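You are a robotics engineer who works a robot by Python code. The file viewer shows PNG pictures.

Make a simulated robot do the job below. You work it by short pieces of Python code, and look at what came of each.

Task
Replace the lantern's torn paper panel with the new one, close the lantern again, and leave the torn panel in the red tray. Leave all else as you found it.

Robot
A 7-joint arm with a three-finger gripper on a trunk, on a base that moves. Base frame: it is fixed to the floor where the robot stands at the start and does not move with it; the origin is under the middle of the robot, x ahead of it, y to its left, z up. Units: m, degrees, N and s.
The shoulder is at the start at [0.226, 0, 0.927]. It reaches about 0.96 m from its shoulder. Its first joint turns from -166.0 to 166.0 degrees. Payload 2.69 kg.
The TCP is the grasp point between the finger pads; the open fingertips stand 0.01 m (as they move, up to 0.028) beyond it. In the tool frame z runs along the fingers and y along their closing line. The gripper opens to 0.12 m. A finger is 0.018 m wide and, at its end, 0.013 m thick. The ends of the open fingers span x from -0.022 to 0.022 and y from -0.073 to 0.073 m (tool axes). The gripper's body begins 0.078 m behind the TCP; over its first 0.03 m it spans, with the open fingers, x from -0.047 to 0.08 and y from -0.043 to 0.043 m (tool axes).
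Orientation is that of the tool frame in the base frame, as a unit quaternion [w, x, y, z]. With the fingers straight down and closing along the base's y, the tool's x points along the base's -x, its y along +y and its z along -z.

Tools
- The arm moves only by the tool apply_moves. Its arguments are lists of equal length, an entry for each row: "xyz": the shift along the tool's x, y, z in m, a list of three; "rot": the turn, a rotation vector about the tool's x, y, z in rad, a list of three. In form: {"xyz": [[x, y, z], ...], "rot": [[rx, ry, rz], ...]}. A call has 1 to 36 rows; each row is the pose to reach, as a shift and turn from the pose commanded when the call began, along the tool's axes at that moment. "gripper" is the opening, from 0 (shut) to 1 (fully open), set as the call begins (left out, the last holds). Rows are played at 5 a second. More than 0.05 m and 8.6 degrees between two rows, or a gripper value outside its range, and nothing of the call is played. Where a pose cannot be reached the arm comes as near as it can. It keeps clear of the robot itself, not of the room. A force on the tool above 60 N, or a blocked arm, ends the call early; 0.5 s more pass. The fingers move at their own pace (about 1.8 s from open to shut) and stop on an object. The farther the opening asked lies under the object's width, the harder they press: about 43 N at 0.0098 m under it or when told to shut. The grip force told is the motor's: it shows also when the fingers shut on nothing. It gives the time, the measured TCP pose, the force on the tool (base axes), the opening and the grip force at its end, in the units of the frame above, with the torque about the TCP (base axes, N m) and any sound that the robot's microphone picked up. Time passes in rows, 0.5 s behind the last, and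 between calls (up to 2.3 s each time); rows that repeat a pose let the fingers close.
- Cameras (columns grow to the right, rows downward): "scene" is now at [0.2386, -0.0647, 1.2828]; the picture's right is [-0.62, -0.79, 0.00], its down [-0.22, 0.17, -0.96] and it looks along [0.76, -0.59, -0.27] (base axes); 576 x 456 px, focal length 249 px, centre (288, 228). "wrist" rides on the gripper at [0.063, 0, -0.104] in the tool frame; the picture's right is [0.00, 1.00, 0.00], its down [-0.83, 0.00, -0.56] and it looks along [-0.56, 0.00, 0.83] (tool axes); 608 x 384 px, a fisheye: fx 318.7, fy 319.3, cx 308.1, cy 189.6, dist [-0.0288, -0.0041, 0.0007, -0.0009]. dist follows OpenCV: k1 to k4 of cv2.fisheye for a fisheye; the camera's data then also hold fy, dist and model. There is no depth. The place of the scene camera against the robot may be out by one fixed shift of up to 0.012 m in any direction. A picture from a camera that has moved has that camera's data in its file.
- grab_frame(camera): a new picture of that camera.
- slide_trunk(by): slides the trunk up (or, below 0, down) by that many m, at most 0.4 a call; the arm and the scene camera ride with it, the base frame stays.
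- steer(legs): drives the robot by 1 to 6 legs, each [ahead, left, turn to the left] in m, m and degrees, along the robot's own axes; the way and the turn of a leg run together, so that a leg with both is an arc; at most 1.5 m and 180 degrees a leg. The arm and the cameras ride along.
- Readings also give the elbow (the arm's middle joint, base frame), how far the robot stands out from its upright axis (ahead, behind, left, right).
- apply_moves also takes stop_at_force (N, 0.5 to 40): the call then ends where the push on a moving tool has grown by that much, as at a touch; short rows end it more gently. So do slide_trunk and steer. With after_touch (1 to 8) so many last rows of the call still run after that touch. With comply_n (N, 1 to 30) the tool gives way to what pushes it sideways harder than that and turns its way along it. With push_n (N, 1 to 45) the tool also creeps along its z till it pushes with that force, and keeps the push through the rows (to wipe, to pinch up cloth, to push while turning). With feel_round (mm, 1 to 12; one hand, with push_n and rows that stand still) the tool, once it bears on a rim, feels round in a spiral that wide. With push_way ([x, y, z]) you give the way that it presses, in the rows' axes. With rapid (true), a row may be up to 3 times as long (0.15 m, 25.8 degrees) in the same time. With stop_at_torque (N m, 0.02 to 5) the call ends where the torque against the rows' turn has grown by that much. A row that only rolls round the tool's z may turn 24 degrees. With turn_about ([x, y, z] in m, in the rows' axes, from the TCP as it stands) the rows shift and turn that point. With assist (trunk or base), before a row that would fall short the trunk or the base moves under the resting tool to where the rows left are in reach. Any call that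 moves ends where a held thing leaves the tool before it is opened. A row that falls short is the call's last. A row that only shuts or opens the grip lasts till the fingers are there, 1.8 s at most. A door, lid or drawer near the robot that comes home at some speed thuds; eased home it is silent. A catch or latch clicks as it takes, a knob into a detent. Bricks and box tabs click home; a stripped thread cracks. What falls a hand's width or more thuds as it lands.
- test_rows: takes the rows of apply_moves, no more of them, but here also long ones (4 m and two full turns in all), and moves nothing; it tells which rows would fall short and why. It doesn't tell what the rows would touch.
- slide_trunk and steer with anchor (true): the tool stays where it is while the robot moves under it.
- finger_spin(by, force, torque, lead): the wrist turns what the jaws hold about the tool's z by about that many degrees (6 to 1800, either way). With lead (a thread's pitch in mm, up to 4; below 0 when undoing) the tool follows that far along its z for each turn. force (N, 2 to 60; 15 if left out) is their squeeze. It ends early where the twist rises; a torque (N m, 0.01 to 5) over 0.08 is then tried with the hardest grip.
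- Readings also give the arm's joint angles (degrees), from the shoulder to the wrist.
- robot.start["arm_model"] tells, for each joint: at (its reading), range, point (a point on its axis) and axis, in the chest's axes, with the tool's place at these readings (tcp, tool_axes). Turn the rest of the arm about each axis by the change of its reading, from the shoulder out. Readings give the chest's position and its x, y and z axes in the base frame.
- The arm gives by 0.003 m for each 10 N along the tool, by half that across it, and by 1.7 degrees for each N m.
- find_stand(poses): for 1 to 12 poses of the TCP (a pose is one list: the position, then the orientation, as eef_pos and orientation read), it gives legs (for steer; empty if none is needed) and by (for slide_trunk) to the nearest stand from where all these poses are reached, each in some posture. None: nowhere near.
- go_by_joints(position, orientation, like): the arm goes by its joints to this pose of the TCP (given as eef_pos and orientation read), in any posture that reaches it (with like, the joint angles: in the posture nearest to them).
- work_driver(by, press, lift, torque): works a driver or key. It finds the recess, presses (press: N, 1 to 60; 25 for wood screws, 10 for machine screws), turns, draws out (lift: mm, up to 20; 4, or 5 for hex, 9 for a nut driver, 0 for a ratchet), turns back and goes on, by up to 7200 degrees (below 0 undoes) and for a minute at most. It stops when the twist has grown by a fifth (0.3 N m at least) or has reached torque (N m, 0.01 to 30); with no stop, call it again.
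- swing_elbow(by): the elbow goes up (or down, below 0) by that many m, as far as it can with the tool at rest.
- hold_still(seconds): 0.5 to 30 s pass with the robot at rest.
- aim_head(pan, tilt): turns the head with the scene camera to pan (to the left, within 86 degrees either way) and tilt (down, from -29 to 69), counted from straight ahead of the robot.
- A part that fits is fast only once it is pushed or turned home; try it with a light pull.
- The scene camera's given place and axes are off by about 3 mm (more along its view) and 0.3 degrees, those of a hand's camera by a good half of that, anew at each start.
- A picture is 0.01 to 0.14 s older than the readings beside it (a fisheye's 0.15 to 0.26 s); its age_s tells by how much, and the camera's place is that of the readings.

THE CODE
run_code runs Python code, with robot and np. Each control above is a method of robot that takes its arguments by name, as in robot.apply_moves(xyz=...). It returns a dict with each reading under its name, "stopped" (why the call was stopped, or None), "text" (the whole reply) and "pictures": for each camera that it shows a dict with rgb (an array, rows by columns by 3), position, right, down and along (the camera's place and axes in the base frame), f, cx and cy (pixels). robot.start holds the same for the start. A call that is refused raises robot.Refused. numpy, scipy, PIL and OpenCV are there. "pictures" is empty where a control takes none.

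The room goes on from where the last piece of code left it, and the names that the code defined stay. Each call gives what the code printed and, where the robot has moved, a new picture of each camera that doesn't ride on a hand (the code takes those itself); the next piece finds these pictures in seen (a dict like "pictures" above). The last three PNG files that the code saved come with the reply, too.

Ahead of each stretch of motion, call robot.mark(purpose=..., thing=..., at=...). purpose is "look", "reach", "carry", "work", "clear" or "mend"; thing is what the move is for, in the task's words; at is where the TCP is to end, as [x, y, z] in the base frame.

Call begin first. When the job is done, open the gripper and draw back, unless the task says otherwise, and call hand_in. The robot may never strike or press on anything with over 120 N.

Request:
begin()

```text
The code runs in /workdir/runs/start0.
time_s: 0.0
eef_pos: [0.4339, -0.2436, 1.0852]
orientation: [0.0, 0.0, 1.0, 0.001]
contact_force: [0.1, 0.1, -0.4]
moment: [-0.05, 0.01, 0.01]
finger_gap: 0.1197
finger_force: 0.1
joint angles: [-17.9, 123.5, 48.5, 102.0, 43.7, 115.2, 72.1]
elbow: [0.5084, 0.0641, 1.1495]
trunk travel left (down, up): [-0.504, 0.109]
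robot x, y, heading: [-0.0017, -0.0007, -0.3]
stands out: [0.582, 0.306, 0.306, 0.325]
chest position: [0.1251, 0.0002, 0.9273]
chest axes: [[1.0, 0.0, 0.0], [0.0, 1.0, 0.0], [0.0, 0.0, 1.0]]
head pan, tilt: [-38.1, 15.9]
at 0 s; pictures: scene
```

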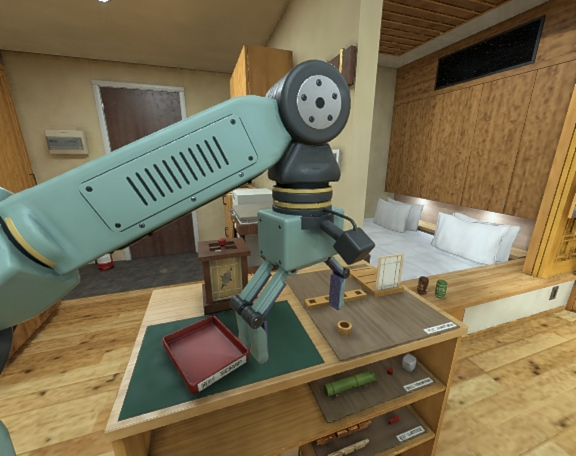

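```python
from PIL import Image
import json
print(robot.start.keys())
print({k:v for k,v in robot.start.items() if k not in('pictures',)})
def save(p,name,s=1,box=None):
    im=Image.fromarray(p['rgb'])
    if box: im=im.crop(box)
    if s!=1: im=im.resize((int(im.width*s),int(im.height*s)),Image.LANCZOS)
    im.save(name)
r=robot.grab_frame(camera='scene'); p0=r['pictures']['scene']
print({k:v for k,v in p0.items() if k!='rgb'})
save(p0,'s0.png',4,(170,210,480,420))
r=robot.grab_frame(camera='wrist'); w0=r['pictures']['wrist']
print({k:v for k,v in w0.items() if k!='rgb'})
save(w0,'w0.png',2)
```

```text
dict_keys(['stopped', 'text', 'time_s', 'eef_pos', 'orientation', 'contact_force', 'moment', 'finger_gap', 'finger_force', 'joint angles', 'elbow', 'trunk travel left (down, up)', 'robot x, y, heading', 'stands out', 'chest position', 'chest axes', 'head pan, tilt', 'pictures', 'arm_model'])
{'stopped': None, 'text': 'time_s: 0.0\neef_pos: [0.4339, -0.2436, 1.0852]\norientation: [0.0, 0.0, 1.0, 0.001]\ncontact_force: [0.1, 0.1, -0.4]\nmoment: [-0.05, 0.01, 0.01]\nfinger_gap: 0.1197\nfinger_force: 0.1\njoint angles: [-17.9, 123.5, 48.5, 102.0, 43.7, 115.2, 72.1]\nelbow: [0.5084, 0.0641, 1.1495]\ntrunk travel left (down, up): [-0.504, 0.109]\nrobot x, y, heading: [-0.0017, -0.0007, -0.3]\nstands out: [0.582, 0.306, 0.306, 0.325]\nchest position: [0.1251, 0.0002, 0.9273]\nchest axes: [[1.0, 0.0, 0.0], [0.0, 1.0, 0.0], [0.0, 0.0, 1.0]]\nhead pan, tilt: [-38.1, 15.9]', 'time_s': 0.0, 'eef_pos': [0.4339, -0.2436, 1.0852], 'orientation': [0.0, 0.0, 1.0, 0.001], 'contact_force': [0.1, 0.1, -0.4], 'moment': [-0.05, 0.01, 0.01], 'finger_gap': 0.1197, 'finger_force': 0.1, 'joint angles': [-17.9, 123.5, 48.5, 102.0, 43.7, 115.2, 72.1], 'elbow': [0.5084, 0.0641, 1.1495], 'trunk travel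 left (down, up)': [-0.504, 0.109], 'robot x, y, heading': [-0.0017, -0.0007, -0.3], 'stands out': [0.582, 0.306, 0.306, 0.325], 'chest position': [0.1251, 0.0002, 0.9273], 'chest axes': [[1.0, 0.0, 0.0], [0.0, 1.0, 0.0], [0.0, 0.0, 1.0]], 'head pan, tilt': [-38.1, 15.9], 'arm_model': {'at': [-17.94, 123.49, 48.52, 102.0, 43.66, 115.16, 72.06], 'range': [[-164.0, 164.0], [-66.0, 124.0], [-147.0, 147.0], [2.0, 147.0], [-164.0, 164.0], [-115.0, 115.0], [-172.0, 172.0]], 'point': [[0.1, 0.0, 0.1], [0.1, 0.0, 0.0], [0.1857, 0.0278, 0.0596], [0.3815, 0.0634, 0.2181], [0.3759, -0.033, 0.2902], [0.3075, -0.2437, 0.3944], [0.3075, -0.2437, 0.3244]], 'axis': [[0.0, 0.0, -1.0], [0.3081, -0.9514, 0.0], [0.7934, 0.257, 0.5517], [0.5973, -0.5028, -0.6248], [-0.2793, -0.8607, 0.4256], [0.9511, -0.3087, -0.0002], [-0.0003, -0.0004, -1.0]], 'slides': [False, False, False, False, False, False, False], 'tcp': [0.3074, -0.2438, 0.159], 'tool_axes': [[-1.0, 0.0008, 0.0003], [0.0008, 1.0, -0.0004], [-0.0003, -0.0004, -1.0]]}}
{'position': array([ 0.2386, -0.0647,  1.2828]), 'right': array([-0.6166, -0.7873,  0.    ]), 'down': array([-0.2155,  0.1687, -0.9618]), 'along': array([ 0.7573, -0.593 , -0.2737]), 'f': 249.2, 'cx': 288.0, 'cy': 228.0, 'age_s': 0.036}
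{'position': array([ 0.3702, -0.2429,  1.1902]), 'right': array([-5.8e-03,  1.0e+00, -5.0e-04]), 'down': array([0.8317, 0.005 , 0.5551]), 'along': array([ 0.5551,  0.0028, -0.8318]), 'f': 318.7, 'cx': 308.1, 'cy': 189.6, 'fy': 319.3, 'dist': array([-0.0288, -0.0041,  0.0007, -0.0009]), 'model': 'fisheye', 'age_s': 0.194}
at 0 s; pictures: s0.png, w0.png
```

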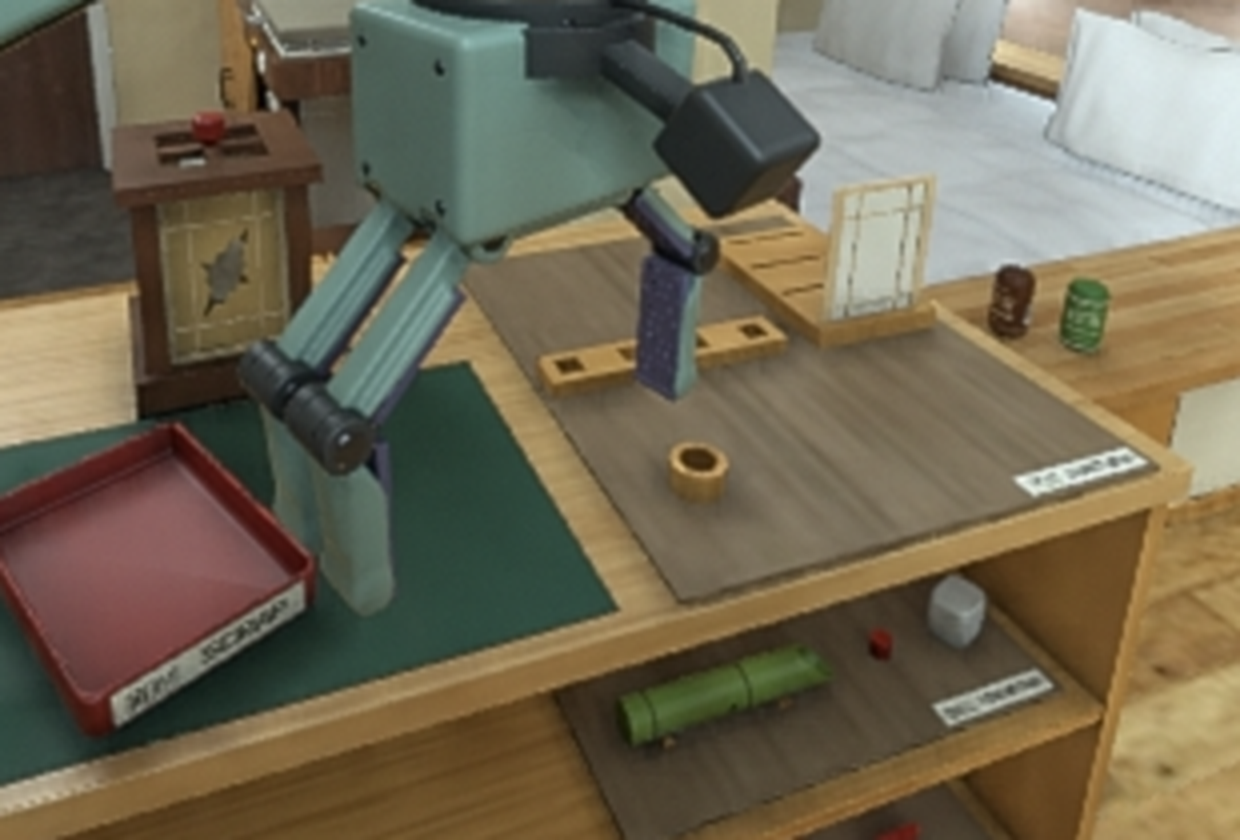

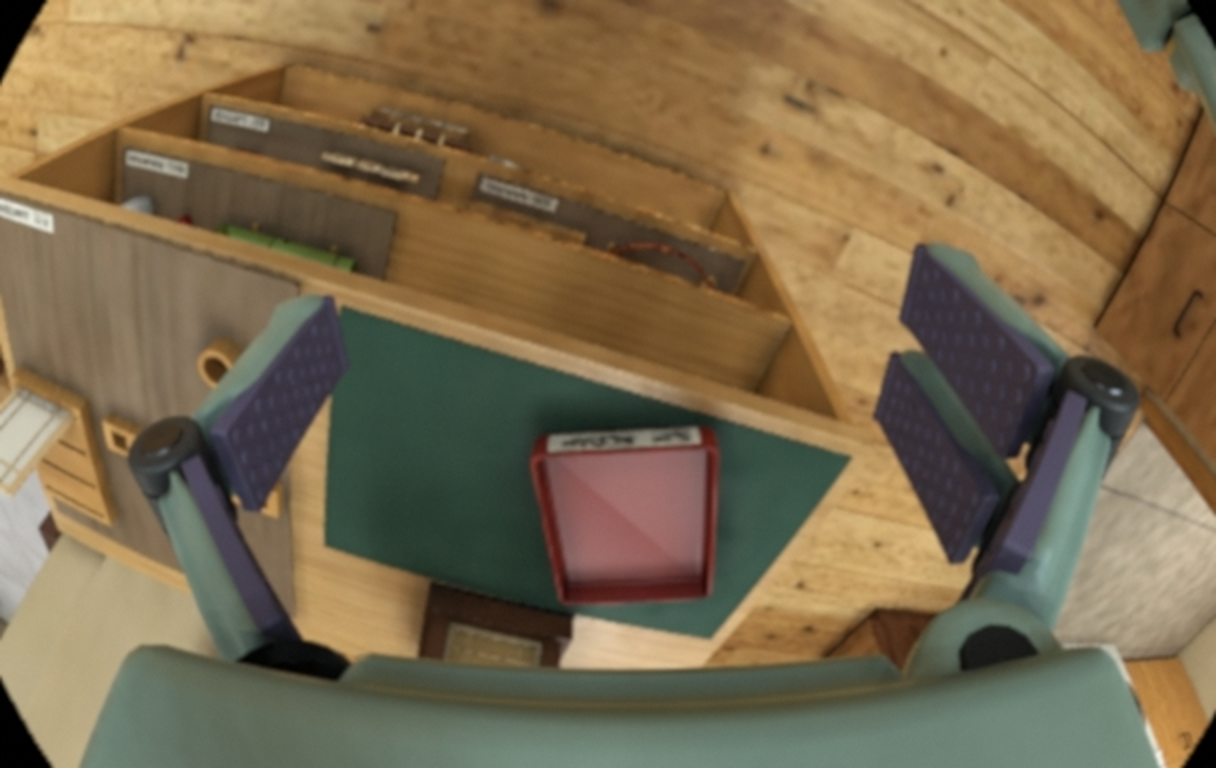

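```python
import cv2
from scipy.spatial.transform import Rotation as R
def ray(p,u,v):
    if p.get('model')=='fisheye':
        K=np.array([[p['f'],0,p['cx']],[0,p['fy'],p['cy']],[0,0,1]])
        xd=(u-p['cx'])/p['f']; yd=(v-p['cy'])/p['fy']; td=np.hypot(xd,yd); t=td; k=p['dist']
        for _ in range(20):
            t=td/(1+k[0]*t**2+k[1]*t**4+k[2]*t**6+k[3]*t**8)
        d=np.array([np.sin(t)*xd/max(td,1e-9),np.sin(t)*yd/max(td,1e-9),np.cos(t)])
    else:
        d=np.array([(u-p['cx'])/p['f'],(v-p['cy'])/p['f'],1.])
    w=d[0]*np.array(p['right'])+d[1]*np.array(p['down'])+d[2]*np.array(p['along'])
    return np.array(p['position']),w/np.linalg.norm(w)
def proj(p,X):
    X=np.array(X)-p['position']; x,y,z=X@p['right'],X@p['down'],X@p['along']
    if p.get('model')=='fisheye':
        r=np.hypot(x,y); t=np.arctan2(r,z); k=p['dist']
        td=t*(1+k[0]*t**2+k[1]*t**4+k[2]*t**6+k[3]*t**8)
        return np.array([p['cx']+p['f']*td*x/max(r,1e-9),p['cy']+p['fy']*td*y/max(r,1e-9)])
    return np.array([p['cx']+p['f']*x/z,p['cy']+p['f']*y/z])
def tri(*obs):
    A=np.zeros((3,3));b=np.zeros(3);rs=[]
    for p,u,v in obs:
        o,d=ray(p,u,v);M=np.eye(3)-np.outer(d,d);A+=M;b+=M@o;rs.append((o,M))
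    X=np.linalg.solve(A,b)
    return X.round(4),[round(float(np.linalg.norm(M@(X-o))),4) for o,M in rs]
def onz(p,u,v,z):
    o,d=ray(p,u,v);return (o+d*(z-o[2])/d[2]).round(4)
S=lambda X,Y:(p0,170+X/4-.5,210+Y/4-.5)
W=lambda X,Y:(w0,X/2-.5,Y/2-.5)
print('mat nr',tri(S(617,609),W(343,308)))
print('mat fr',tri(S(470,362),W(325,545)))
print('mat nl',tri((p0,118,420),W(850,457)))
print('tray far-left? ',tri(S(177,424),W(560,598)))
print('tray near-right',tri(S(312,562),W(535,440)))
print('cup',tri(S(698,458),W(215,365)))
print('lantern base',tri(S(137,420),W(571,616)))
print('table nl',tri((p0,104,431),W(878,450)))
```

```text
mat nr (array([ 0.5684, -0.4377,  0.8067]), [0.0042, 0.0042])
mat fr (array([ 0.8555, -0.5476,  0.7883]), [0.0055, 0.0055])
mat nl (array([ 0.733 , -0.0294,  0.7792]), [0.0056, 0.0056])
tray far-left?  (array([ 0.9049, -0.2976,  0.8027]), [0.0077, 0.0077])
tray near-right (array([ 0.6746, -0.2966,  0.8348]), [0.0129, 0.0129])
cup (array([ 0.5705, -0.5103,  0.8795]), [0.0055, 0.0055])
lantern base (array([ 0.992 , -0.2929,  0.7621]), [0.0058, 0.0058])
table nl (array([ 0.7194, -0.007 ,  0.7857]), [0.005, 0.005])
at 0 s; pictures: none, as the robot has not moved
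```

```python
save(p0,'a.png',12,(190,228,260,320))
save(p0,'b.png',9,(295,245,425,345))
save(w0,'c.png',6,(0,150,170,320))
```

```text
at 0 s; pictures: a.png, b.png, c.png
```

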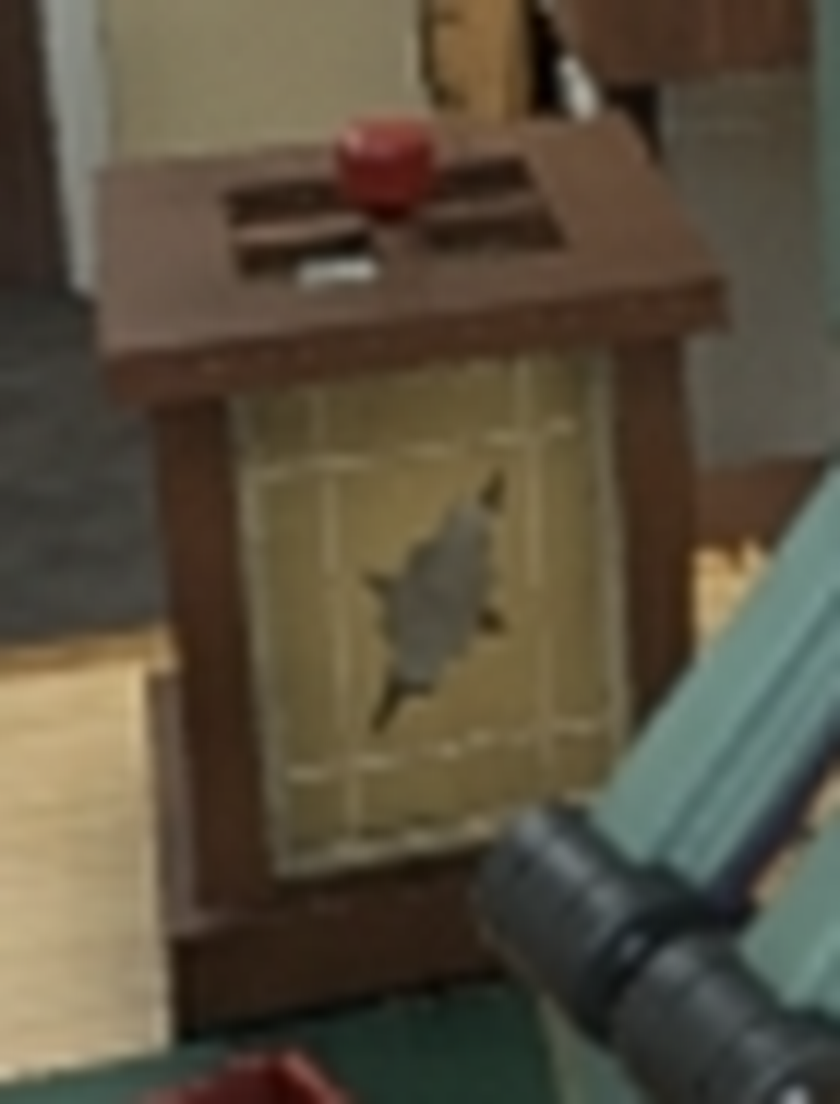

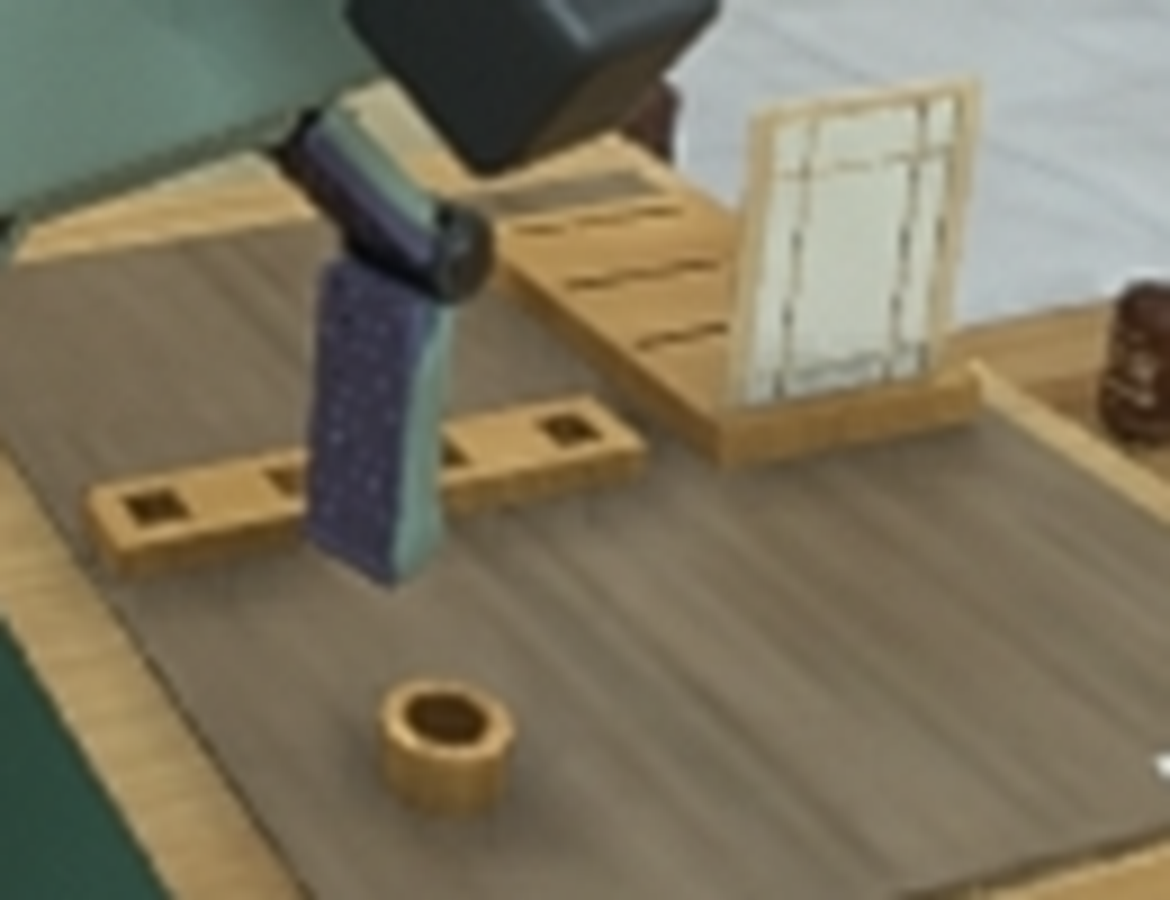

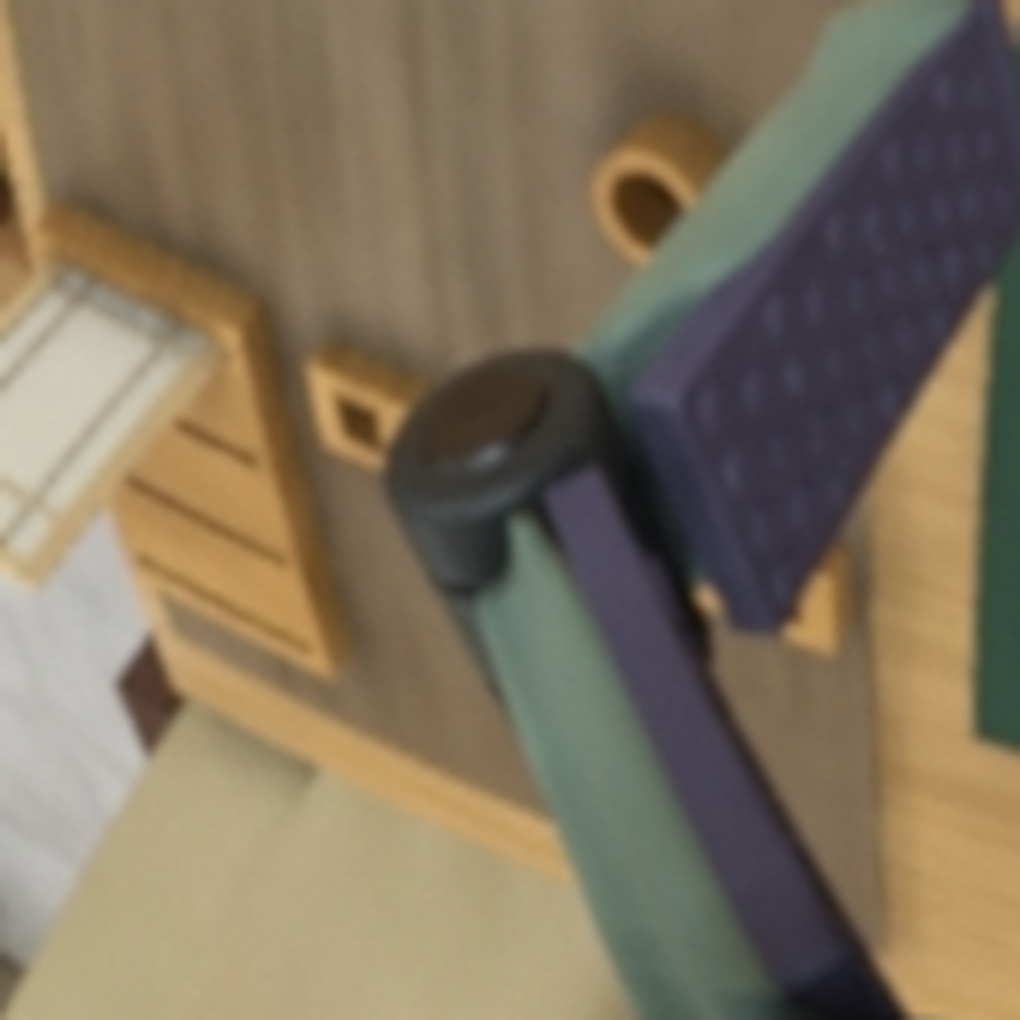

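```python
zt=0.79
for n,a in dict(matnr=S(617,609),matfr=S(470,362),matnl=(p0,118,420),tabnl=(p0,104,431),tabnr=S(1190,470),lanL=(p0,190+175/12-.5,228+1040/12-.5),lanR=(p0,190+500/12-.5,228+990/12-.5),standL=(p0,295+722/9,245+465/9),standR=(p0,295+980/9,245+420/9),cup=(p0,295+445/9,245+785/9)).items():
    print(n,onz(*a,zt))
for n,a in dict(matnr=W(343,308),matfr=W(325,545),matnl=W(850,457),matfl=W(712,638),tabnl=W(878,450),lanL=W(571,616),lanR=W(432,584),standL=(w0,262/6,150+295/6),standR=(w0,55/6,150+203/6)).items():
    print('w',n,onz(*a,zt))
print('new panel top left',tri((p0,295+755/9-.5,245+110/9-.5),(w0,35/6-.5,150+585/6-.5)))
# lantern heights
def onplane(p,u,v,P,n):
    o,d=ray(p,u,v);n=np.array(n);return (o+d*((np.array(P)-o)@n)/(d@n)).round(4)
L=onz(p0,190+175/12-.5,228+1040/12-.5,zt)
n=[0.927,-0.375,0]
for nm,(X,Y) in dict(capL=(105,358),capR=(724,275),capLb=(112,405),panTL=(228,398),panBL=(275,878),baseTL=(170,935)).items():
    print(nm,onplane(p0,190+X/12-.5,228+Y/12-.5,L,n))
```

```text
matnr [ 0.5837 -0.4486  0.79  ]
matfr [ 0.8618 -0.5481  0.79  ]
matnl [ 0.73   -0.0287  0.79  ]
tabnl [ 0.722  -0.0061  0.79  ]
tabnr [ 0.4105 -0.8849  0.79  ]
lanL [ 0.9624 -0.2838  0.79  ]
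lanR [ 0.9292 -0.3636  0.79  ]
standL [ 0.6796 -0.8167  0.79  ]
standR [ 0.6328 -0.9338  0.79  ]
cup [ 0.6232 -0.5756  0.79  ]
w matnr [ 0.5733 -0.4485  0.79  ]
w matfr [ 0.8452 -0.5449  0.79  ]
w matnl [ 0.7164 -0.0381  0.79  ]
w matfl [ 0.9891 -0.1315  0.79  ]
w tabnl [ 0.7093 -0.0125  0.79  ]
w lanL [ 0.942  -0.2895  0.79  ]
w lanR [ 0.8955 -0.4348  0.79  ]
w standL [ 0.6652 -0.8043  0.79  ]
w standR [ 0.6256 -0.9281  0.79  ]
new panel top left (array([ 0.5767, -0.6349,  1.0228]), [0.0044, 0.0044])
capL [ 0.9622 -0.2843  0.9893]
capR [ 0.9033 -0.4299  0.9951]
capLb [ 0.962  -0.2848  0.9764]
panTL [ 0.9514 -0.3109  0.975 ]
panBL [ 0.9513 -0.3113  0.8348]
baseTL [ 0.9618 -0.2852  0.8223]
at 0 s; pictures: none, as the robot has not moved
```

```python
robot.mark(purpose="look",thing="floor in front of the table",at=[0.434,-0.244,1.085])
r=robot.aim_head(pan=-60,tilt=48)
print(r['text'])
p1=robot.grab_frame(camera='scene')['pictures']['scene']
save(p1,'a.png',2)
for P in [(0.17,-0.33,0),(0.17,-0.66,0),(-0.14,-0.33,0),(0.48,-0.33,0),(0,-0.6,0)]: print(P,proj(p1,P)*2)
```

```text
time_s: 1.4
eef_pos: [0.4339, -0.2436, 1.0852]
orientation: [0.0, 0.0, 1.0, 0.001]
contact_force: [0.0, 0.1, 0.1]
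moment: [0.0, -0.03, 0.0]
finger_gap: 0.1197
finger_force: 0.0
joint angles: [-17.9, 123.5, 48.5, 102.0, 43.7, 115.2, 72.1]
elbow: [0.5084, 0.0641, 1.1495]
trunk travel left (down, up): [-0.504, 0.109]
robot x, y, heading: [-0.0017, -0.0007, -0.3]
stands out: [0.582, 0.306, 0.306, 0.325]
chest position: [0.1251, 0.0002, 0.9273]
chest axes: [[1.0, 0.0, 0.0], [0.0, 1.0, 0.0], [0.0, 0.0, 1.0]]
head pan, tilt: [-60.0, 48.0]
(0.17, -0.33, 0) [648.46836352 773.06313409]
(0.17, -0.66, 0) [703.50741446 638.92902835]
(-0.14, -0.33, 0) [797.7862657  868.39675694]
(0.48, -0.33, 0) [525.97249769 694.85432924]
(0, -0.6, 0) [764.49649801 697.61214163]
at 1 s; pictures: scene, a.png
```

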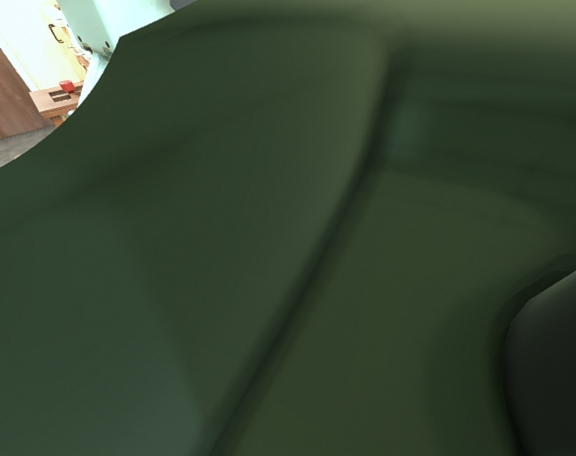

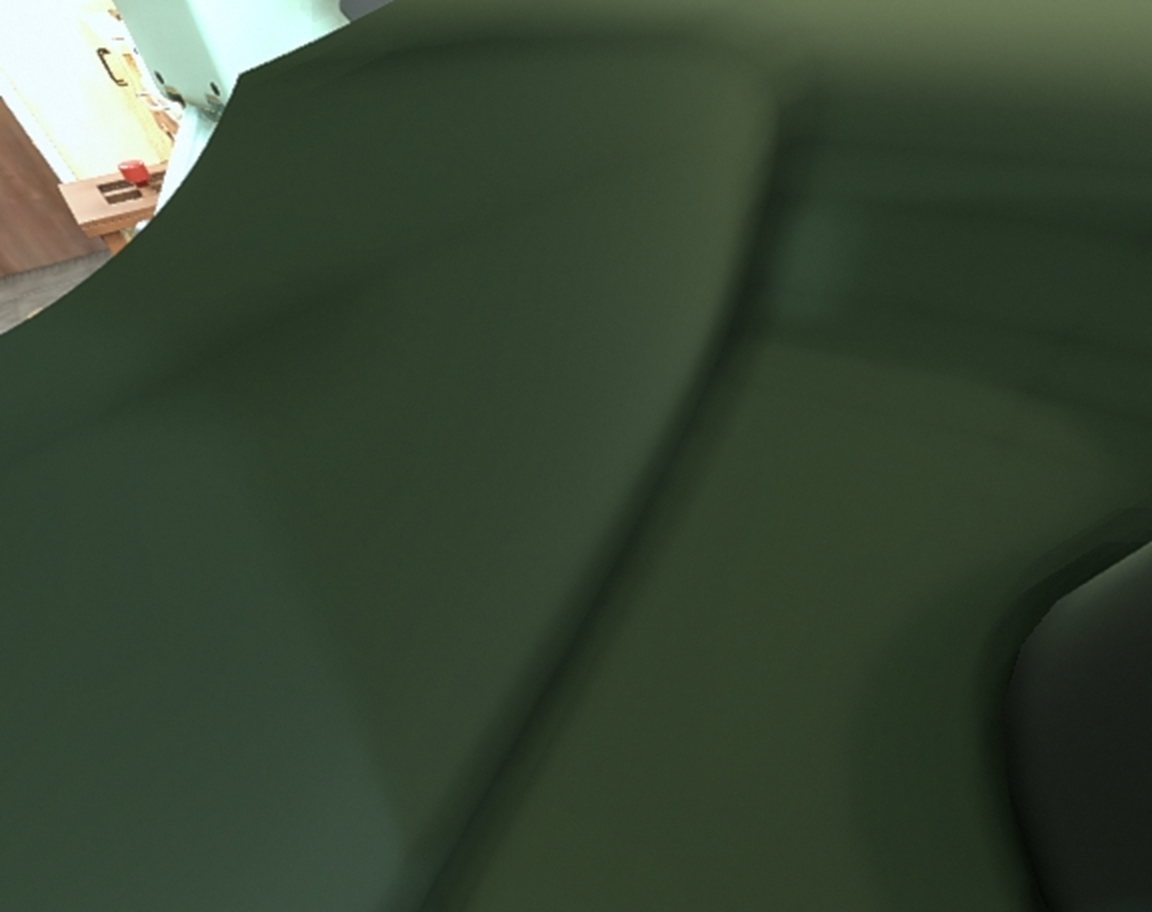

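```python
print({k:v for k,v in p1.items() if k!='rgb'})
am=robot.start['arm_model']
q0=np.array(am['at']);PT=np.array(am['point']);AX=np.array(am['axis']);RG=np.array(am['range'])
AX=AX/np.linalg.norm(AX,axis=1)[:,None]
T0=np.array(am['tcp']);R0=R.from_matrix(np.array(am['tool_axes']).T).as_matrix()
def fk(q,pts=False):
    Rm=np.eye(3);t=np.zeros(3);P=[]
    for i in range(7):
        P.append(Rm@PT[i]+t)
        Ri=R.from_rotvec(AX[i]*np.radians(q[i]-q0[i])).as_matrix()
        t=Rm@(PT[i]-Ri@PT[i])+t;Rm=Rm@Ri
    if pts: return Rm@T0+t,Rm@R0,np.array(P)
    return Rm@T0+t,Rm@R0
print(fk(np.zeros(7),True))
for P in [(0.17,-0.33,0),(0.17,-0.66,0),(0.3,-0.62,0),(0.48,-0.33,0),(0,-0.6,0)]: print(P,proj(w0,P)*2,proj(p0,P))
print([onz(w0,u,v,0) for u,v in [(100,5),(200,2),(300,2),(400,2),(143,35),(363,96)]])
```

```text
{'position': array([ 0.1993, -0.0752,  1.2276]), 'right': array([-0.8662, -0.4997,  0.    ]), 'down': array([-0.3714,  0.6438, -0.669 ]), 'along': array([ 0.3343, -0.5795, -0.7432]), 'f': 249.2, 'cx': 288.0, 'cy': 228.0, 'age_s': 0.039}
(array([ 9.99773390e-02, -6.42212421e-05, -9.55413959e-01]), array([[-9.99999994e-01, -8.85482121e-05,  5.92299797e-05],
       [-8.85510053e-05,  9.99999995e-01, -4.71567845e-05],
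       [-5.92258038e-05, -4.71620291e-05, -9.99999997e-01]]), array([[ 1.00000000e-01,  0.00000000e+00,  1.00000000e-01],
       [ 1.00000000e-01,  0.00000000e+00,  1.38777878e-17],
       [ 9.99910125e-02,  4.47474209e-05, -1.08025404e-01],
       [ 1.35281231e-01,  3.72165973e-05, -3.59981453e-01],
       [ 9.99836362e-02, -3.86379206e-05, -4.75206467e-01],
       [ 9.99805913e-02, -7.88257874e-06, -7.20013920e-01],
       [ 1.00017866e-01, -2.25169159e-05, -7.90013909e-01]]))
(0.17, -0.33, 0) [567.51698384 -93.79289212] [425.11922502 885.19555257]
(0.17, -0.66, 0) [388.97245831 -75.33474264] [483.25109638 666.72334923]
(0.3, -0.62, 0) [410.71212629 -15.44626223] [424.90128262 614.32902377]
(0.48, -0.33, 0) [568.21231291  64.83153596] [309.63922555 637.91005308]
(0, -0.6, 0) [ 420.1694516  -158.61381941] [578.4328301  838.38353801]
[array([ 0.2527, -1.1057,  0.    ]), array([ 0.3362, -0.6426,  0.    ]), array([ 0.3639, -0.2723,  0.    ]), array([0.3405, 0.092 , 0.    ]), array([ 0.4316, -0.8989,  0.    ]), array([ 0.726 , -0.0277,  0.    ])]
at 1 s; pictures: none, as the robot has not moved
```

```python
from scipy.optimize import least_squares
for X,Y in [(533,441),(716,430),(712,598),(558,602)]: print('tray',onz(*W(X,Y),0.825))
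th=np.radians(-19.3);ea=np.array([np.cos(th),np.sin(th),0]);el=np.array([-np.sin(th),np.cos(th),0]);ez=np.array([0,0,1.])
TP=lambda a,l,z:a*ea+l*el+z*ez
def RM(zv,yv):
    zv=np.array(zv,float);zv/=np.linalg.norm(zv);yv=np.array(yv,float);yv=yv-zv*(yv@zv);yv/=np.linalg.norm(yv)
    return np.column_stack([np.cross(yv,zv),yv,zv])
def ik(P,Rm,chest,Rc,qs):
    Pc=Rc.T@(P-chest);Rt=Rc.T@Rm
    mid=RG.mean(1);half=(RG[:,1]-RG[:,0])/2
    def f(q):
        t,r=fk(q)
        return np.r_[(t-Pc)*100,R.from_matrix(r@Rt.T).as_rotvec()*30,0.15*((q-mid)/half)**4,0.0005*(q-qs)]
    s=least_squares(f,np.clip(qs,RG[:,0]+1,RG[:,1]-1),bounds=(RG[:,0],RG[:,1]))
    return s.x,np.linalg.norm(s.fun[:6])
for (sa,sl) in [(0.25,-0.22),(0.2,-0.22),(0.3,-0.25)]:
  Rc=R.from_rotvec([0,0,th]).as_matrix();ch=TP(sa+0.126,sl,1.03)
  for sg in (1,-1):
    print('stand',sa,sl,'tool y = ',sg,'* ahead')
    q=q0.copy()
    Rd=RM([0,0,-1],sg*ea)
    t=np.radians(25)
    zt1=np.array([np.cos(t),0,-np.sin(t)]);yt1=np.array([np.sin(t),0,np.cos(t)])*sg
    for nm,P,Rm in [('over',TP(1.06,-0.04,1.12),Rd),('knob',TP(1.06,-0.04,1.02),Rd),('capdown',TP(0.83,-0.16,0.83),Rd),('panelup',TP(1.0,-0.04,1.15),Rd),('tray',np.array([0.73,-0.21,0.85]),RM(zt1,yt1)),('new',TP(0.905,-0.605,0.93),Rd),('newup',TP(0.905,-0.605,1.05),Rd)]:
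        q,e=ik(P,Rm,ch,Rc,q);print('  ',nm,q.round(0),round(e,2))
```

```text
tray [ 0.6685 -0.3039  0.825 ]
tray [ 0.6574 -0.1688  0.825 ]
tray [ 0.8628 -0.1498  0.825 ]
tray [ 0.8686 -0.2968  0.825 ]
stand 0.25 -0.22 tool y =  1 * ahead
   over [-54. 100.  55. 105.  79. 115. 172.] 31.21
   knob [-54.  95.  63. 111.  86. 115. 172.] 30.02
   capdown [-58.  80.  77. 143.  90. 115. 172.] 13.53
   panelup [-58. 101.  50. 109.  71. 115. 172.] 29.26
   tray [-130.  118.  106.  147.  164.   24.  172.] 7.14
   new [  0.  93.  73.  91.  90. 106. 172.] 5.25
   newup [  3. 100.  64.  83.  84. 115. 172.] 6.21
stand 0.25 -0.22 tool y =  -1 * ahead
   over [-43. 119.  85.  45.  72. 113.  83.] 0.0
   knob [-51. 111.  85.  63.  73. 103.  75.] 0.0
   capdown [-76.  98.  87. 131.  82.  87.  34.] 0.0
   panelup [-54. 121.  77.  60.  67. 115.  76.] 0.0
   tray [-156.   46.  103.  147.  126.   54.   87.] 4.17
   new [ -0. 104.  86.  81.  76.  96.   8.] 0.0
   newup [  4. 113.  81.  70.  71. 106.  12.] 0.0
stand 0.2 -0.22 tool y =  1 * ahead
   over [-51. 100.  56. 100.  83. 115. 172.] 33.39
   knob [-63. 124. 106. 117. 113.  50. 172.] 30.22
   capdown [-59. 124. 111. 142. 103.  56. 172.] 13.83
   panelup [-55. 101.  52. 104.  76. 115. 172.] 31.28
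   tray [-120.  113.  107.  147.  164.   36.  172.] 4.93
   new [ -1.  96.  77.  88.  90. 102. 172.] 8.35
   newup [  3.  99.  63.  80.  89. 115. 172.] 9.48
stand 0.2 -0.22 tool y =  -1 * ahead
   over [-22. 117.  92.  11.  82. 115. 100.] 0.94
   knob [-17. 109.  88.   2.  91. 111. 105.] 1.98
   capdown [ -9.  91. 147.   2.  33. 115.  98.] 25.01
   panelup [-42. 122.  87.  41.  69. 115.  85.] 0.0
   tray [-144.   37.   99.  147.  141.   64.   80.] 2.33
   new [  3. 104.  88.  70.  77.  96.  16.] 0.0
   newup [  8. 113.  85.  57.  72. 106.  21.] 0.0
stand 0.3 -0.25 tool y =  1 * ahead
   over [-60. 100.  53. 110.  75. 115. 172.] 30.78
   knob [-60.  95.  62. 117.  83. 115. 172.] 29.54
   capdown [-63.  81.  76. 147.  85. 115. 172.] 13.44
   panelup [-64. 101.  47. 114.  66. 115. 172.] 29.11
   tray [-142.  123.  104.  147.  164.   13.  172.] 7.91
   new [ -2.  88.  68.  98.  90. 112. 172.] 1.91
   newup [ -1. 101.  64.  90.  78. 115. 172.] 2.74
stand 0.3 -0.25 tool y =  -1 * ahead
   over [-56. 118.  79.  60.  69. 112.  79.] 0.0
   knob [-61. 111.  82.  74.  72. 103.  73.] 0.0
   capdown [-87.  98.  86. 139.  82.  86.  38.] 0.0
   panelup [-66. 120.  72.  71.  65. 115.  75.] 0.0
   tray [-124.   -4.   40.  147.  123.  100.  123.] 2.76
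   new [ -6. 104.  82.  95.  76.  96.  -1.] 0.0
   newup [ -4. 113.  76.  85.  68. 105.   3.] 0.0
at 1 s; pictures: none, as the robot has not moved
```

```python
def quat(Rm):
    x,y,z,w=R.from_matrix(Rm).as_quat();return [float(w),float(x),float(y),float(z)]
def pose(P,Rm): return [float(v) for v in P]+quat(Rm)
Rd=RM([0,0,-1],-ea)
def Rtray(t,az):
    t=np.radians(t);h=np.array([np.cos(np.radians(az)),np.sin(np.radians(az)),0])
    return RM(h*np.cos(t)-ez*np.sin(t),-(h*np.sin(t)+ez*np.cos(t)))
PS=[('over',TP(1.06,-0.04,1.10),Rd),('knob',TP(1.06,-0.04,1.02),Rd),('capdown',TP(0.83,-0.16,0.83),Rd),('panelup',TP(1.0,-0.04,1.14),Rd),('tray',np.array([0.735,-0.23,0.85]),Rtray(25,5)),('new',TP(0.905,-0.605,0.93),Rd),('newup',TP(0.905,-0.605,1.05),Rd)]
print(robot.find_stand(poses=[pose(P,Rm) for n,P,Rm in PS])['text'])
print(robot.find_stand(poses=[pose(P,Rm) for n,P,Rm in PS if n!='tray'])['text'])
print(robot.find_stand(poses=[pose(P,Rm) for n,P,Rm in PS[:5]])['text'])
rng=np.random.default_rng(0)
for (sa,sl,zz) in [(0.25,-0.22,1.03),(0.25,-0.3,1.03),(0.22,-0.2,1.03)]:
    ch=TP(sa+0.126,sl,zz);print(sa,sl)
    sols=[]
    for k in range(10):
        q,e=ik(PS[4][1],PS[4][2],ch,Rc,rng.uniform(RG[:,0],RG[:,1]))
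        if e<0.1: print('  ',q.round(0),(Rc@fk(q,True)[2][3]+ch).round(2))
```

```text
legs: [[0.225, -0.45, 0.0], [0.0, 0.0, -15.0]]
by: 0.1
legs: [[0.225, -0.375, 0.0]]
by: 0.1
legs: [[0.375, 0.0, 0.0]]
by: 0.1
0.25 -0.22
0.25 -0.3
0.22 -0.2
at 1 s; pictures: scene
```

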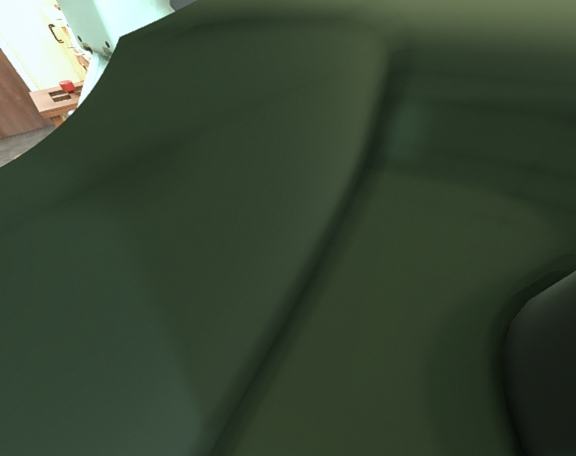

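```python
for (sa,sl,hd) in [(0.28,-0.33,-19.3),(0.30,-0.35,-10),(0.28,-0.30,-30),(0.30,-0.36,-19.3)]:
    Rc=R.from_rotvec([0,0,np.radians(hd)]).as_matrix()
    ch=TP(sa,sl,1.03)+Rc@np.array([0.126,0,0]);print(sa,sl,hd)
    q=np.array([-50,115,80,55,72,110,80.])
    for nm,P,Rm in PS[:4]+[('tray',np.array([0.735,-0.23,0.85]),Rtray(25,12)),('tray35',np.array([0.745,-0.23,0.87]),Rtray(35,12))]+PS[5:]:
        q,e=ik(P,Rm,ch,Rc,q);print('  ',nm,q.round(0),round(e,2),(fk(q,True)[2][3]).round(2))
```

```text
0.28 -0.33 -19.3
   over [-52. 117.  87.  43.  73. 111.  95.] 0.0 [0.33 0.23 0.16]
   knob [-58. 111.  87.  58.  74. 104.  88.] 0.0 [0.31 0.27 0.13]
   capdown [-93.  98.  88. 130.  82.  87.  53.] 0.0 [0.12 0.36 0.05]
   panelup [-63. 120.  79.  56.  69. 114.  90.] 0.0 [0.27 0.26 0.19]
   tray [-153.   55.  100.  147.  143.   53.   65.] 0.15 [-0.14  0.16 -0.21]
   tray35 [-140.   61.   86.  145.  133.   68.   59.] 0.0 [-0.12  0.23 -0.17]
   new [-19. 104.  81. 103.  74.  95.   4.] 0.0 [0.44 0.08 0.09]
   newup [-17. 113.  73.  93.  66. 105.   7.] 0.0 [0.42 0.06 0.15]
0.3 -0.35 -10
   over [-48. 117.  83.  53.  71. 111.  89.] 0.0 [0.34 0.21 0.17]
   knob [-53. 111.  84.  66.  73. 103.  83.] 0.0 [0.33 0.25 0.13]
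   capdown [-85.  98.  87. 134.  82.  87.  50.] 0.0 [0.17 0.35 0.05]
   panelup [-58. 120.  76.  64.  67. 114.  85.] 0.0 [0.29 0.24 0.19]
   tray [-151.   45.  100.  147.  136.   57.   79.] 1.9 [-0.1   0.15 -0.26]
   tray35 [-133.   51.   83.  147.  131.   75.   68.] 1.02 [-0.07  0.23 -0.22]
   new [ -7. 104.  81. 104.  74.  95.   1.] 0.0 [0.45 0.01 0.09]
   newup [ -5. 113.  72.  94.  65. 105.   4.] 0.0 [ 0.43 -0.    0.15]
0.28 -0.3 -30
   over [-60. 117.  89.  38.  74. 112.  98.] 0.0 [0.29 0.26 0.16]
   knob [-68. 111.  88.  54.  74. 104.  91.] 0.0 [0.26 0.3  0.13]
   capdown [-104.   98.   88.  128.   82.   87.   55.] 0.0 [0.05 0.35 0.05]
   panelup [-72. 120.  81.  52.  70. 115.  92.] 0.0 [0.23 0.28 0.18]
   tray [-161.   60.   99.  145.  144.   50.   60.] 0.0 [-0.18  0.13 -0.19]
   tray35 [-148.   49.   80.  143.  133.   76.   69.] 0.0 [-0.12  0.18 -0.23]
   new [-31. 104.  81. 104.  74.  95.   5.] 0.0 [0.41 0.15 0.09]
   newup [-29. 113.  72.  93.  65. 105.   8.] 0.0 [0.4  0.13 0.15]
0.3 -0.36 -19.3
   over [-56. 117.  86.  44.  73. 111.  97.] 0.0 [0.31 0.24 0.17]
   knob [-62. 111.  86.  59.  73. 104.  91.] 0.0 [0.29 0.28 0.13]
   capdown [-99.  98.  88. 130.  82.  87.  59.] 0.0 [0.08 0.36 0.05]
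   panelup [-67. 120.  79.  56.  69. 114.  93.] 0.0 [0.25 0.27 0.19]
   tray [-155.   59.   98.  143.  136.   48.   68.] 0.0 [-0.16  0.16 -0.19]
   tray35 [-143.   53.   81.  142.  128.   71.   71.] 0.0 [-0.11  0.21 -0.21]
   new [-24. 104.  79. 110.  73.  95.   2.] 0.0 [0.43 0.11 0.1 ]
   newup [-23. 113.  70. 100.  64. 105.   5.] 0.0 [0.42 0.09 0.15]
at 1 s; pictures: none, as the robot has not moved
```

```python
robot.mark(purpose="reach",thing="lantern",at=[0.50,-0.72,1.185])
r=robot.aim_head(pan=0,tilt=24)
r=robot.slide_trunk(by=0.1)
r=robot.steer(legs=[[0.231,-0.314,-19.0]])
print(r['text'])
p2=robot.grab_frame(camera='scene')['pictures']['scene'];w2=robot.grab_frame(camera='wrist')['pictures']['wrist']
save(p2,'a.png',2);save(w2,'b.png',2)
print({k:v for k,v in p2.items() if k!='rgb'})
```

```text
time_s: 8.1
eef_pos: [0.5068, -0.7171, 1.1851]
orientation: [0.0, 0.166, 0.986, 0.001]
contact_force: [0.0, 0.4, 0.9]
moment: [-0.01, 0.06, 0.04]
finger_gap: 0.1197
finger_force: 0.1
joint angles: [-17.9, 123.6, 48.5, 101.8, 43.6, 115.2, 72.1]
elbow: [0.678, -0.4502, 1.245]
trunk travel left (down, up): [-0.603, 0.01]
robot x, y, heading: [0.1803, -0.3434, -18.9]
stands out: [0.582, 0.306, 0.306, 0.326]
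chest position: [0.2952, -0.3854, 1.0259]
chest axes: [[0.9448, -0.3277, -0.0002], [0.3277, 0.9448, 0.0002], [0.0001, -0.0003, 1.0]]
head pan, tilt: [-0.1, 24.0]
{'position': array([ 0.4212, -0.4295,  1.3673]), 'right': array([-3.288e-01, -9.444e-01, -2.000e-04]), 'down': array([-0.3837,  0.1338, -0.9137]), 'along': array([ 0.863 , -0.3003, -0.4064]), 'f': 249.2, 'cx': 288.0, 'cy': 228.0, 'age_s': 0.029}
at 8 s; pictures: scene, a.png, b.png
```

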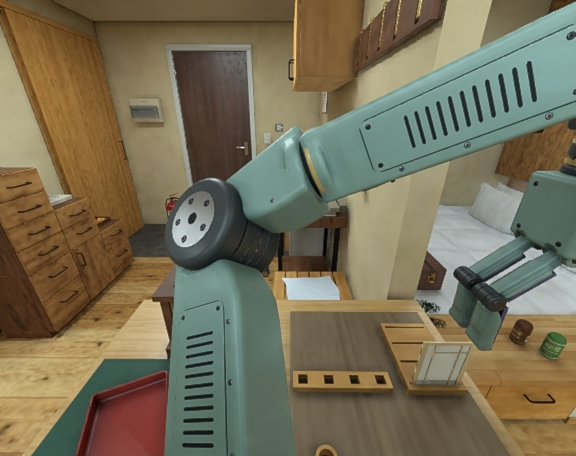

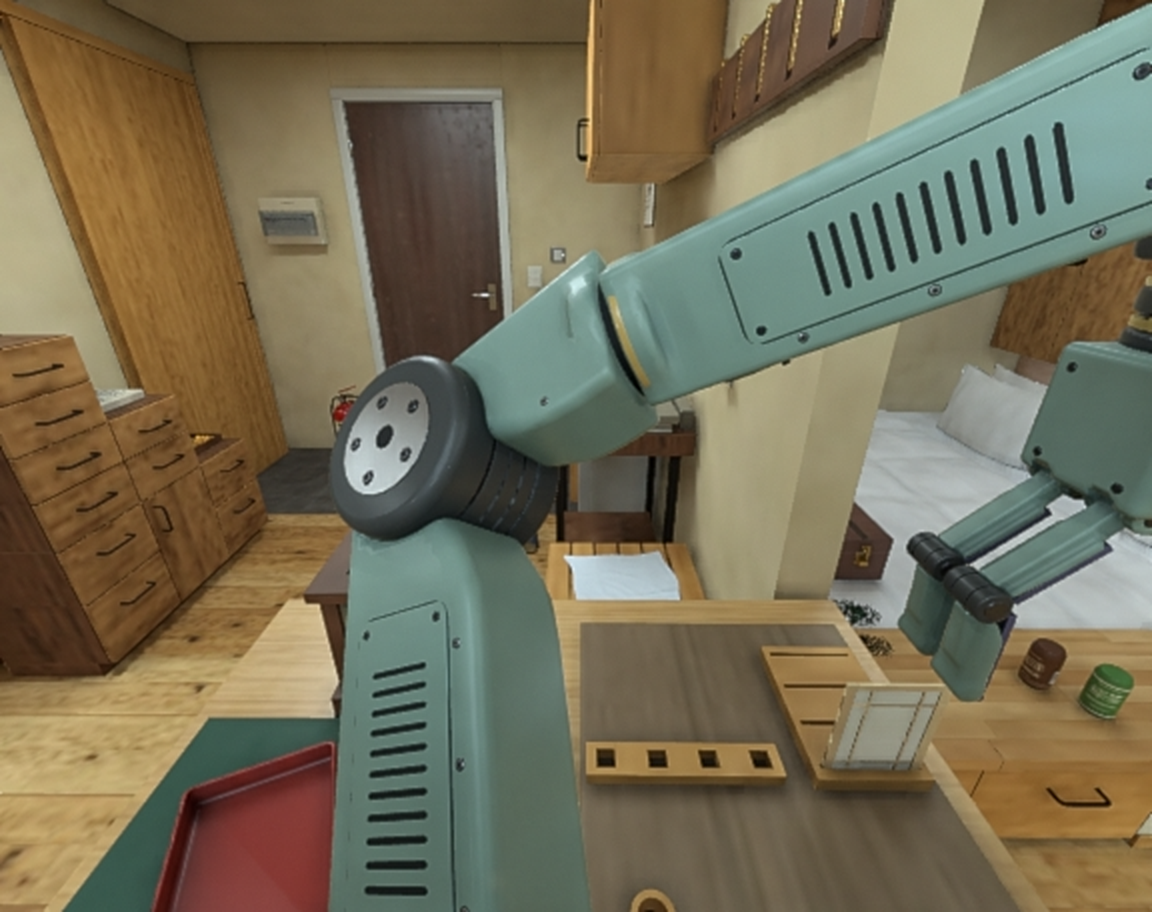

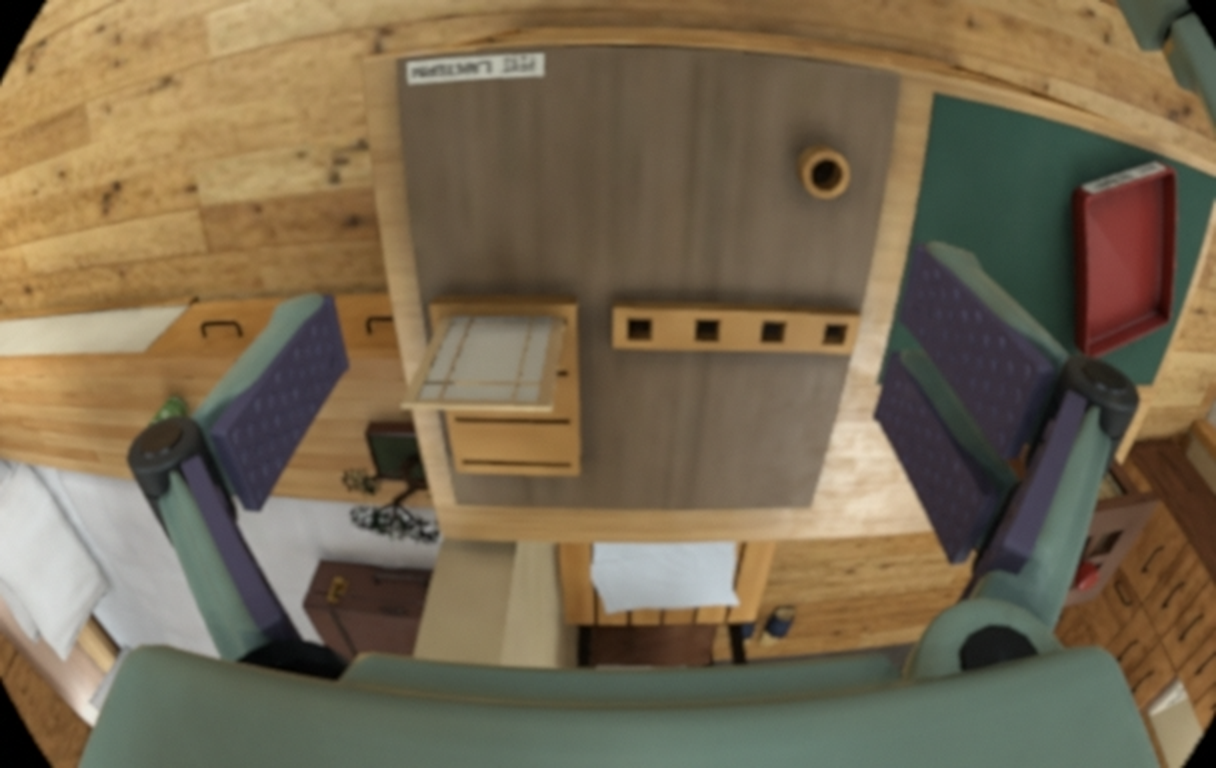

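```python
W2=lambda X,Y:(w2,X/2-.5,Y/2-.5)
P2=lambda X,Y:(p2,X/2-.5,Y/2-.5)
AL=lambda X:np.array([X@ea,X@el,X[2]]).round(4)
def T(n,*o):
    X,e=tri(*o);print(n,X,AL(X),e);return X
T('mat nr',W(343,308),W2(934,93))
T('greymat nl',W(300,281),W2(900,73))
T('cup',W(215,365),W2(825,173))
T('tray nr',W(535,440),W2(1076,190))
T('tray nl',W(715,430),W2(1172,165))
T('tray fr',W(558,600),W2(1087,357))
T('tray fl',W(712,598),W2(1170,322))
T('knob',(p0,190+385/12-.5,228+160/12-.5),W2(1086,578))
T('hole4',W2(639,328),P2(761,760),(w0,360/6-.5,150+423/6-.5))
T('hole4 w',W2(639,328),(w0,360/6-.5,150+423/6-.5))
T('newTL',W2(552,407),P2(846,685))
T('newTL w',W2(552,407),(w0,35/6-.5,150+585/6-.5))
T('newTR',W2(402,405),P2(947,686))
save(w2,'a.png',8,(190,135,310,245));save(w2,'b.png',8,(510,190,608,320));save(p2,'c.png',8,(370,315,490,405))
```

```text
mat nr [ 0.5794 -0.4542  0.7788] [ 0.697  -0.2372  0.7788] [0.0004, 0.0004]
greymat nl [ 0.5541 -0.4854  0.7825] [ 0.6834 -0.275   0.7825] [0.0016, 0.0016]
cup [ 0.6158 -0.5783  0.8068] [ 0.7723 -0.3423  0.8068] [0.0025, 0.0025]
tray nr [ 0.696  -0.3076  0.7917] [ 0.7586 -0.0603  0.7917] [0.0011, 0.0011]
tray nl [ 0.6838 -0.1625  0.8   ] [0.6991 0.0726 0.8   ] [0.0055, 0.0055]
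tray fr [ 0.8868 -0.2982  0.8119] [0.9355 0.0117 0.8119] [0.0023, 0.0023]
tray fl [ 0.889  -0.1447  0.8063] [0.8869 0.1573 0.8063] [0.0006, 0.0006]
knob [ 1.0168 -0.3862  1.0016] [ 1.0873 -0.0284  1.0016] [0.0047, 0.0047]
hole4 [ 0.714  -0.7649  0.8006] [ 0.9267 -0.4859  0.8006] [0.0028, 0.0063, 0.0037]
hole4 w [ 0.7101 -0.765   0.8014] [ 0.923  -0.4873  0.8014] [0.0003, 0.0003]
newTL [ 0.6872 -0.8251  0.929 ] [ 0.9213 -0.5516  0.929 ] [0.0044, 0.0044]
newTL w [ 0.6762 -0.8215  0.9363] [ 0.9097 -0.5518  0.9363] [0.0009, 0.0009]
newTR [ 0.6565 -0.938   0.9177] [ 0.9296 -0.6683  0.9177] [0.0048, 0.0048]
at 8 s; pictures: a.png, b.png, c.png
```

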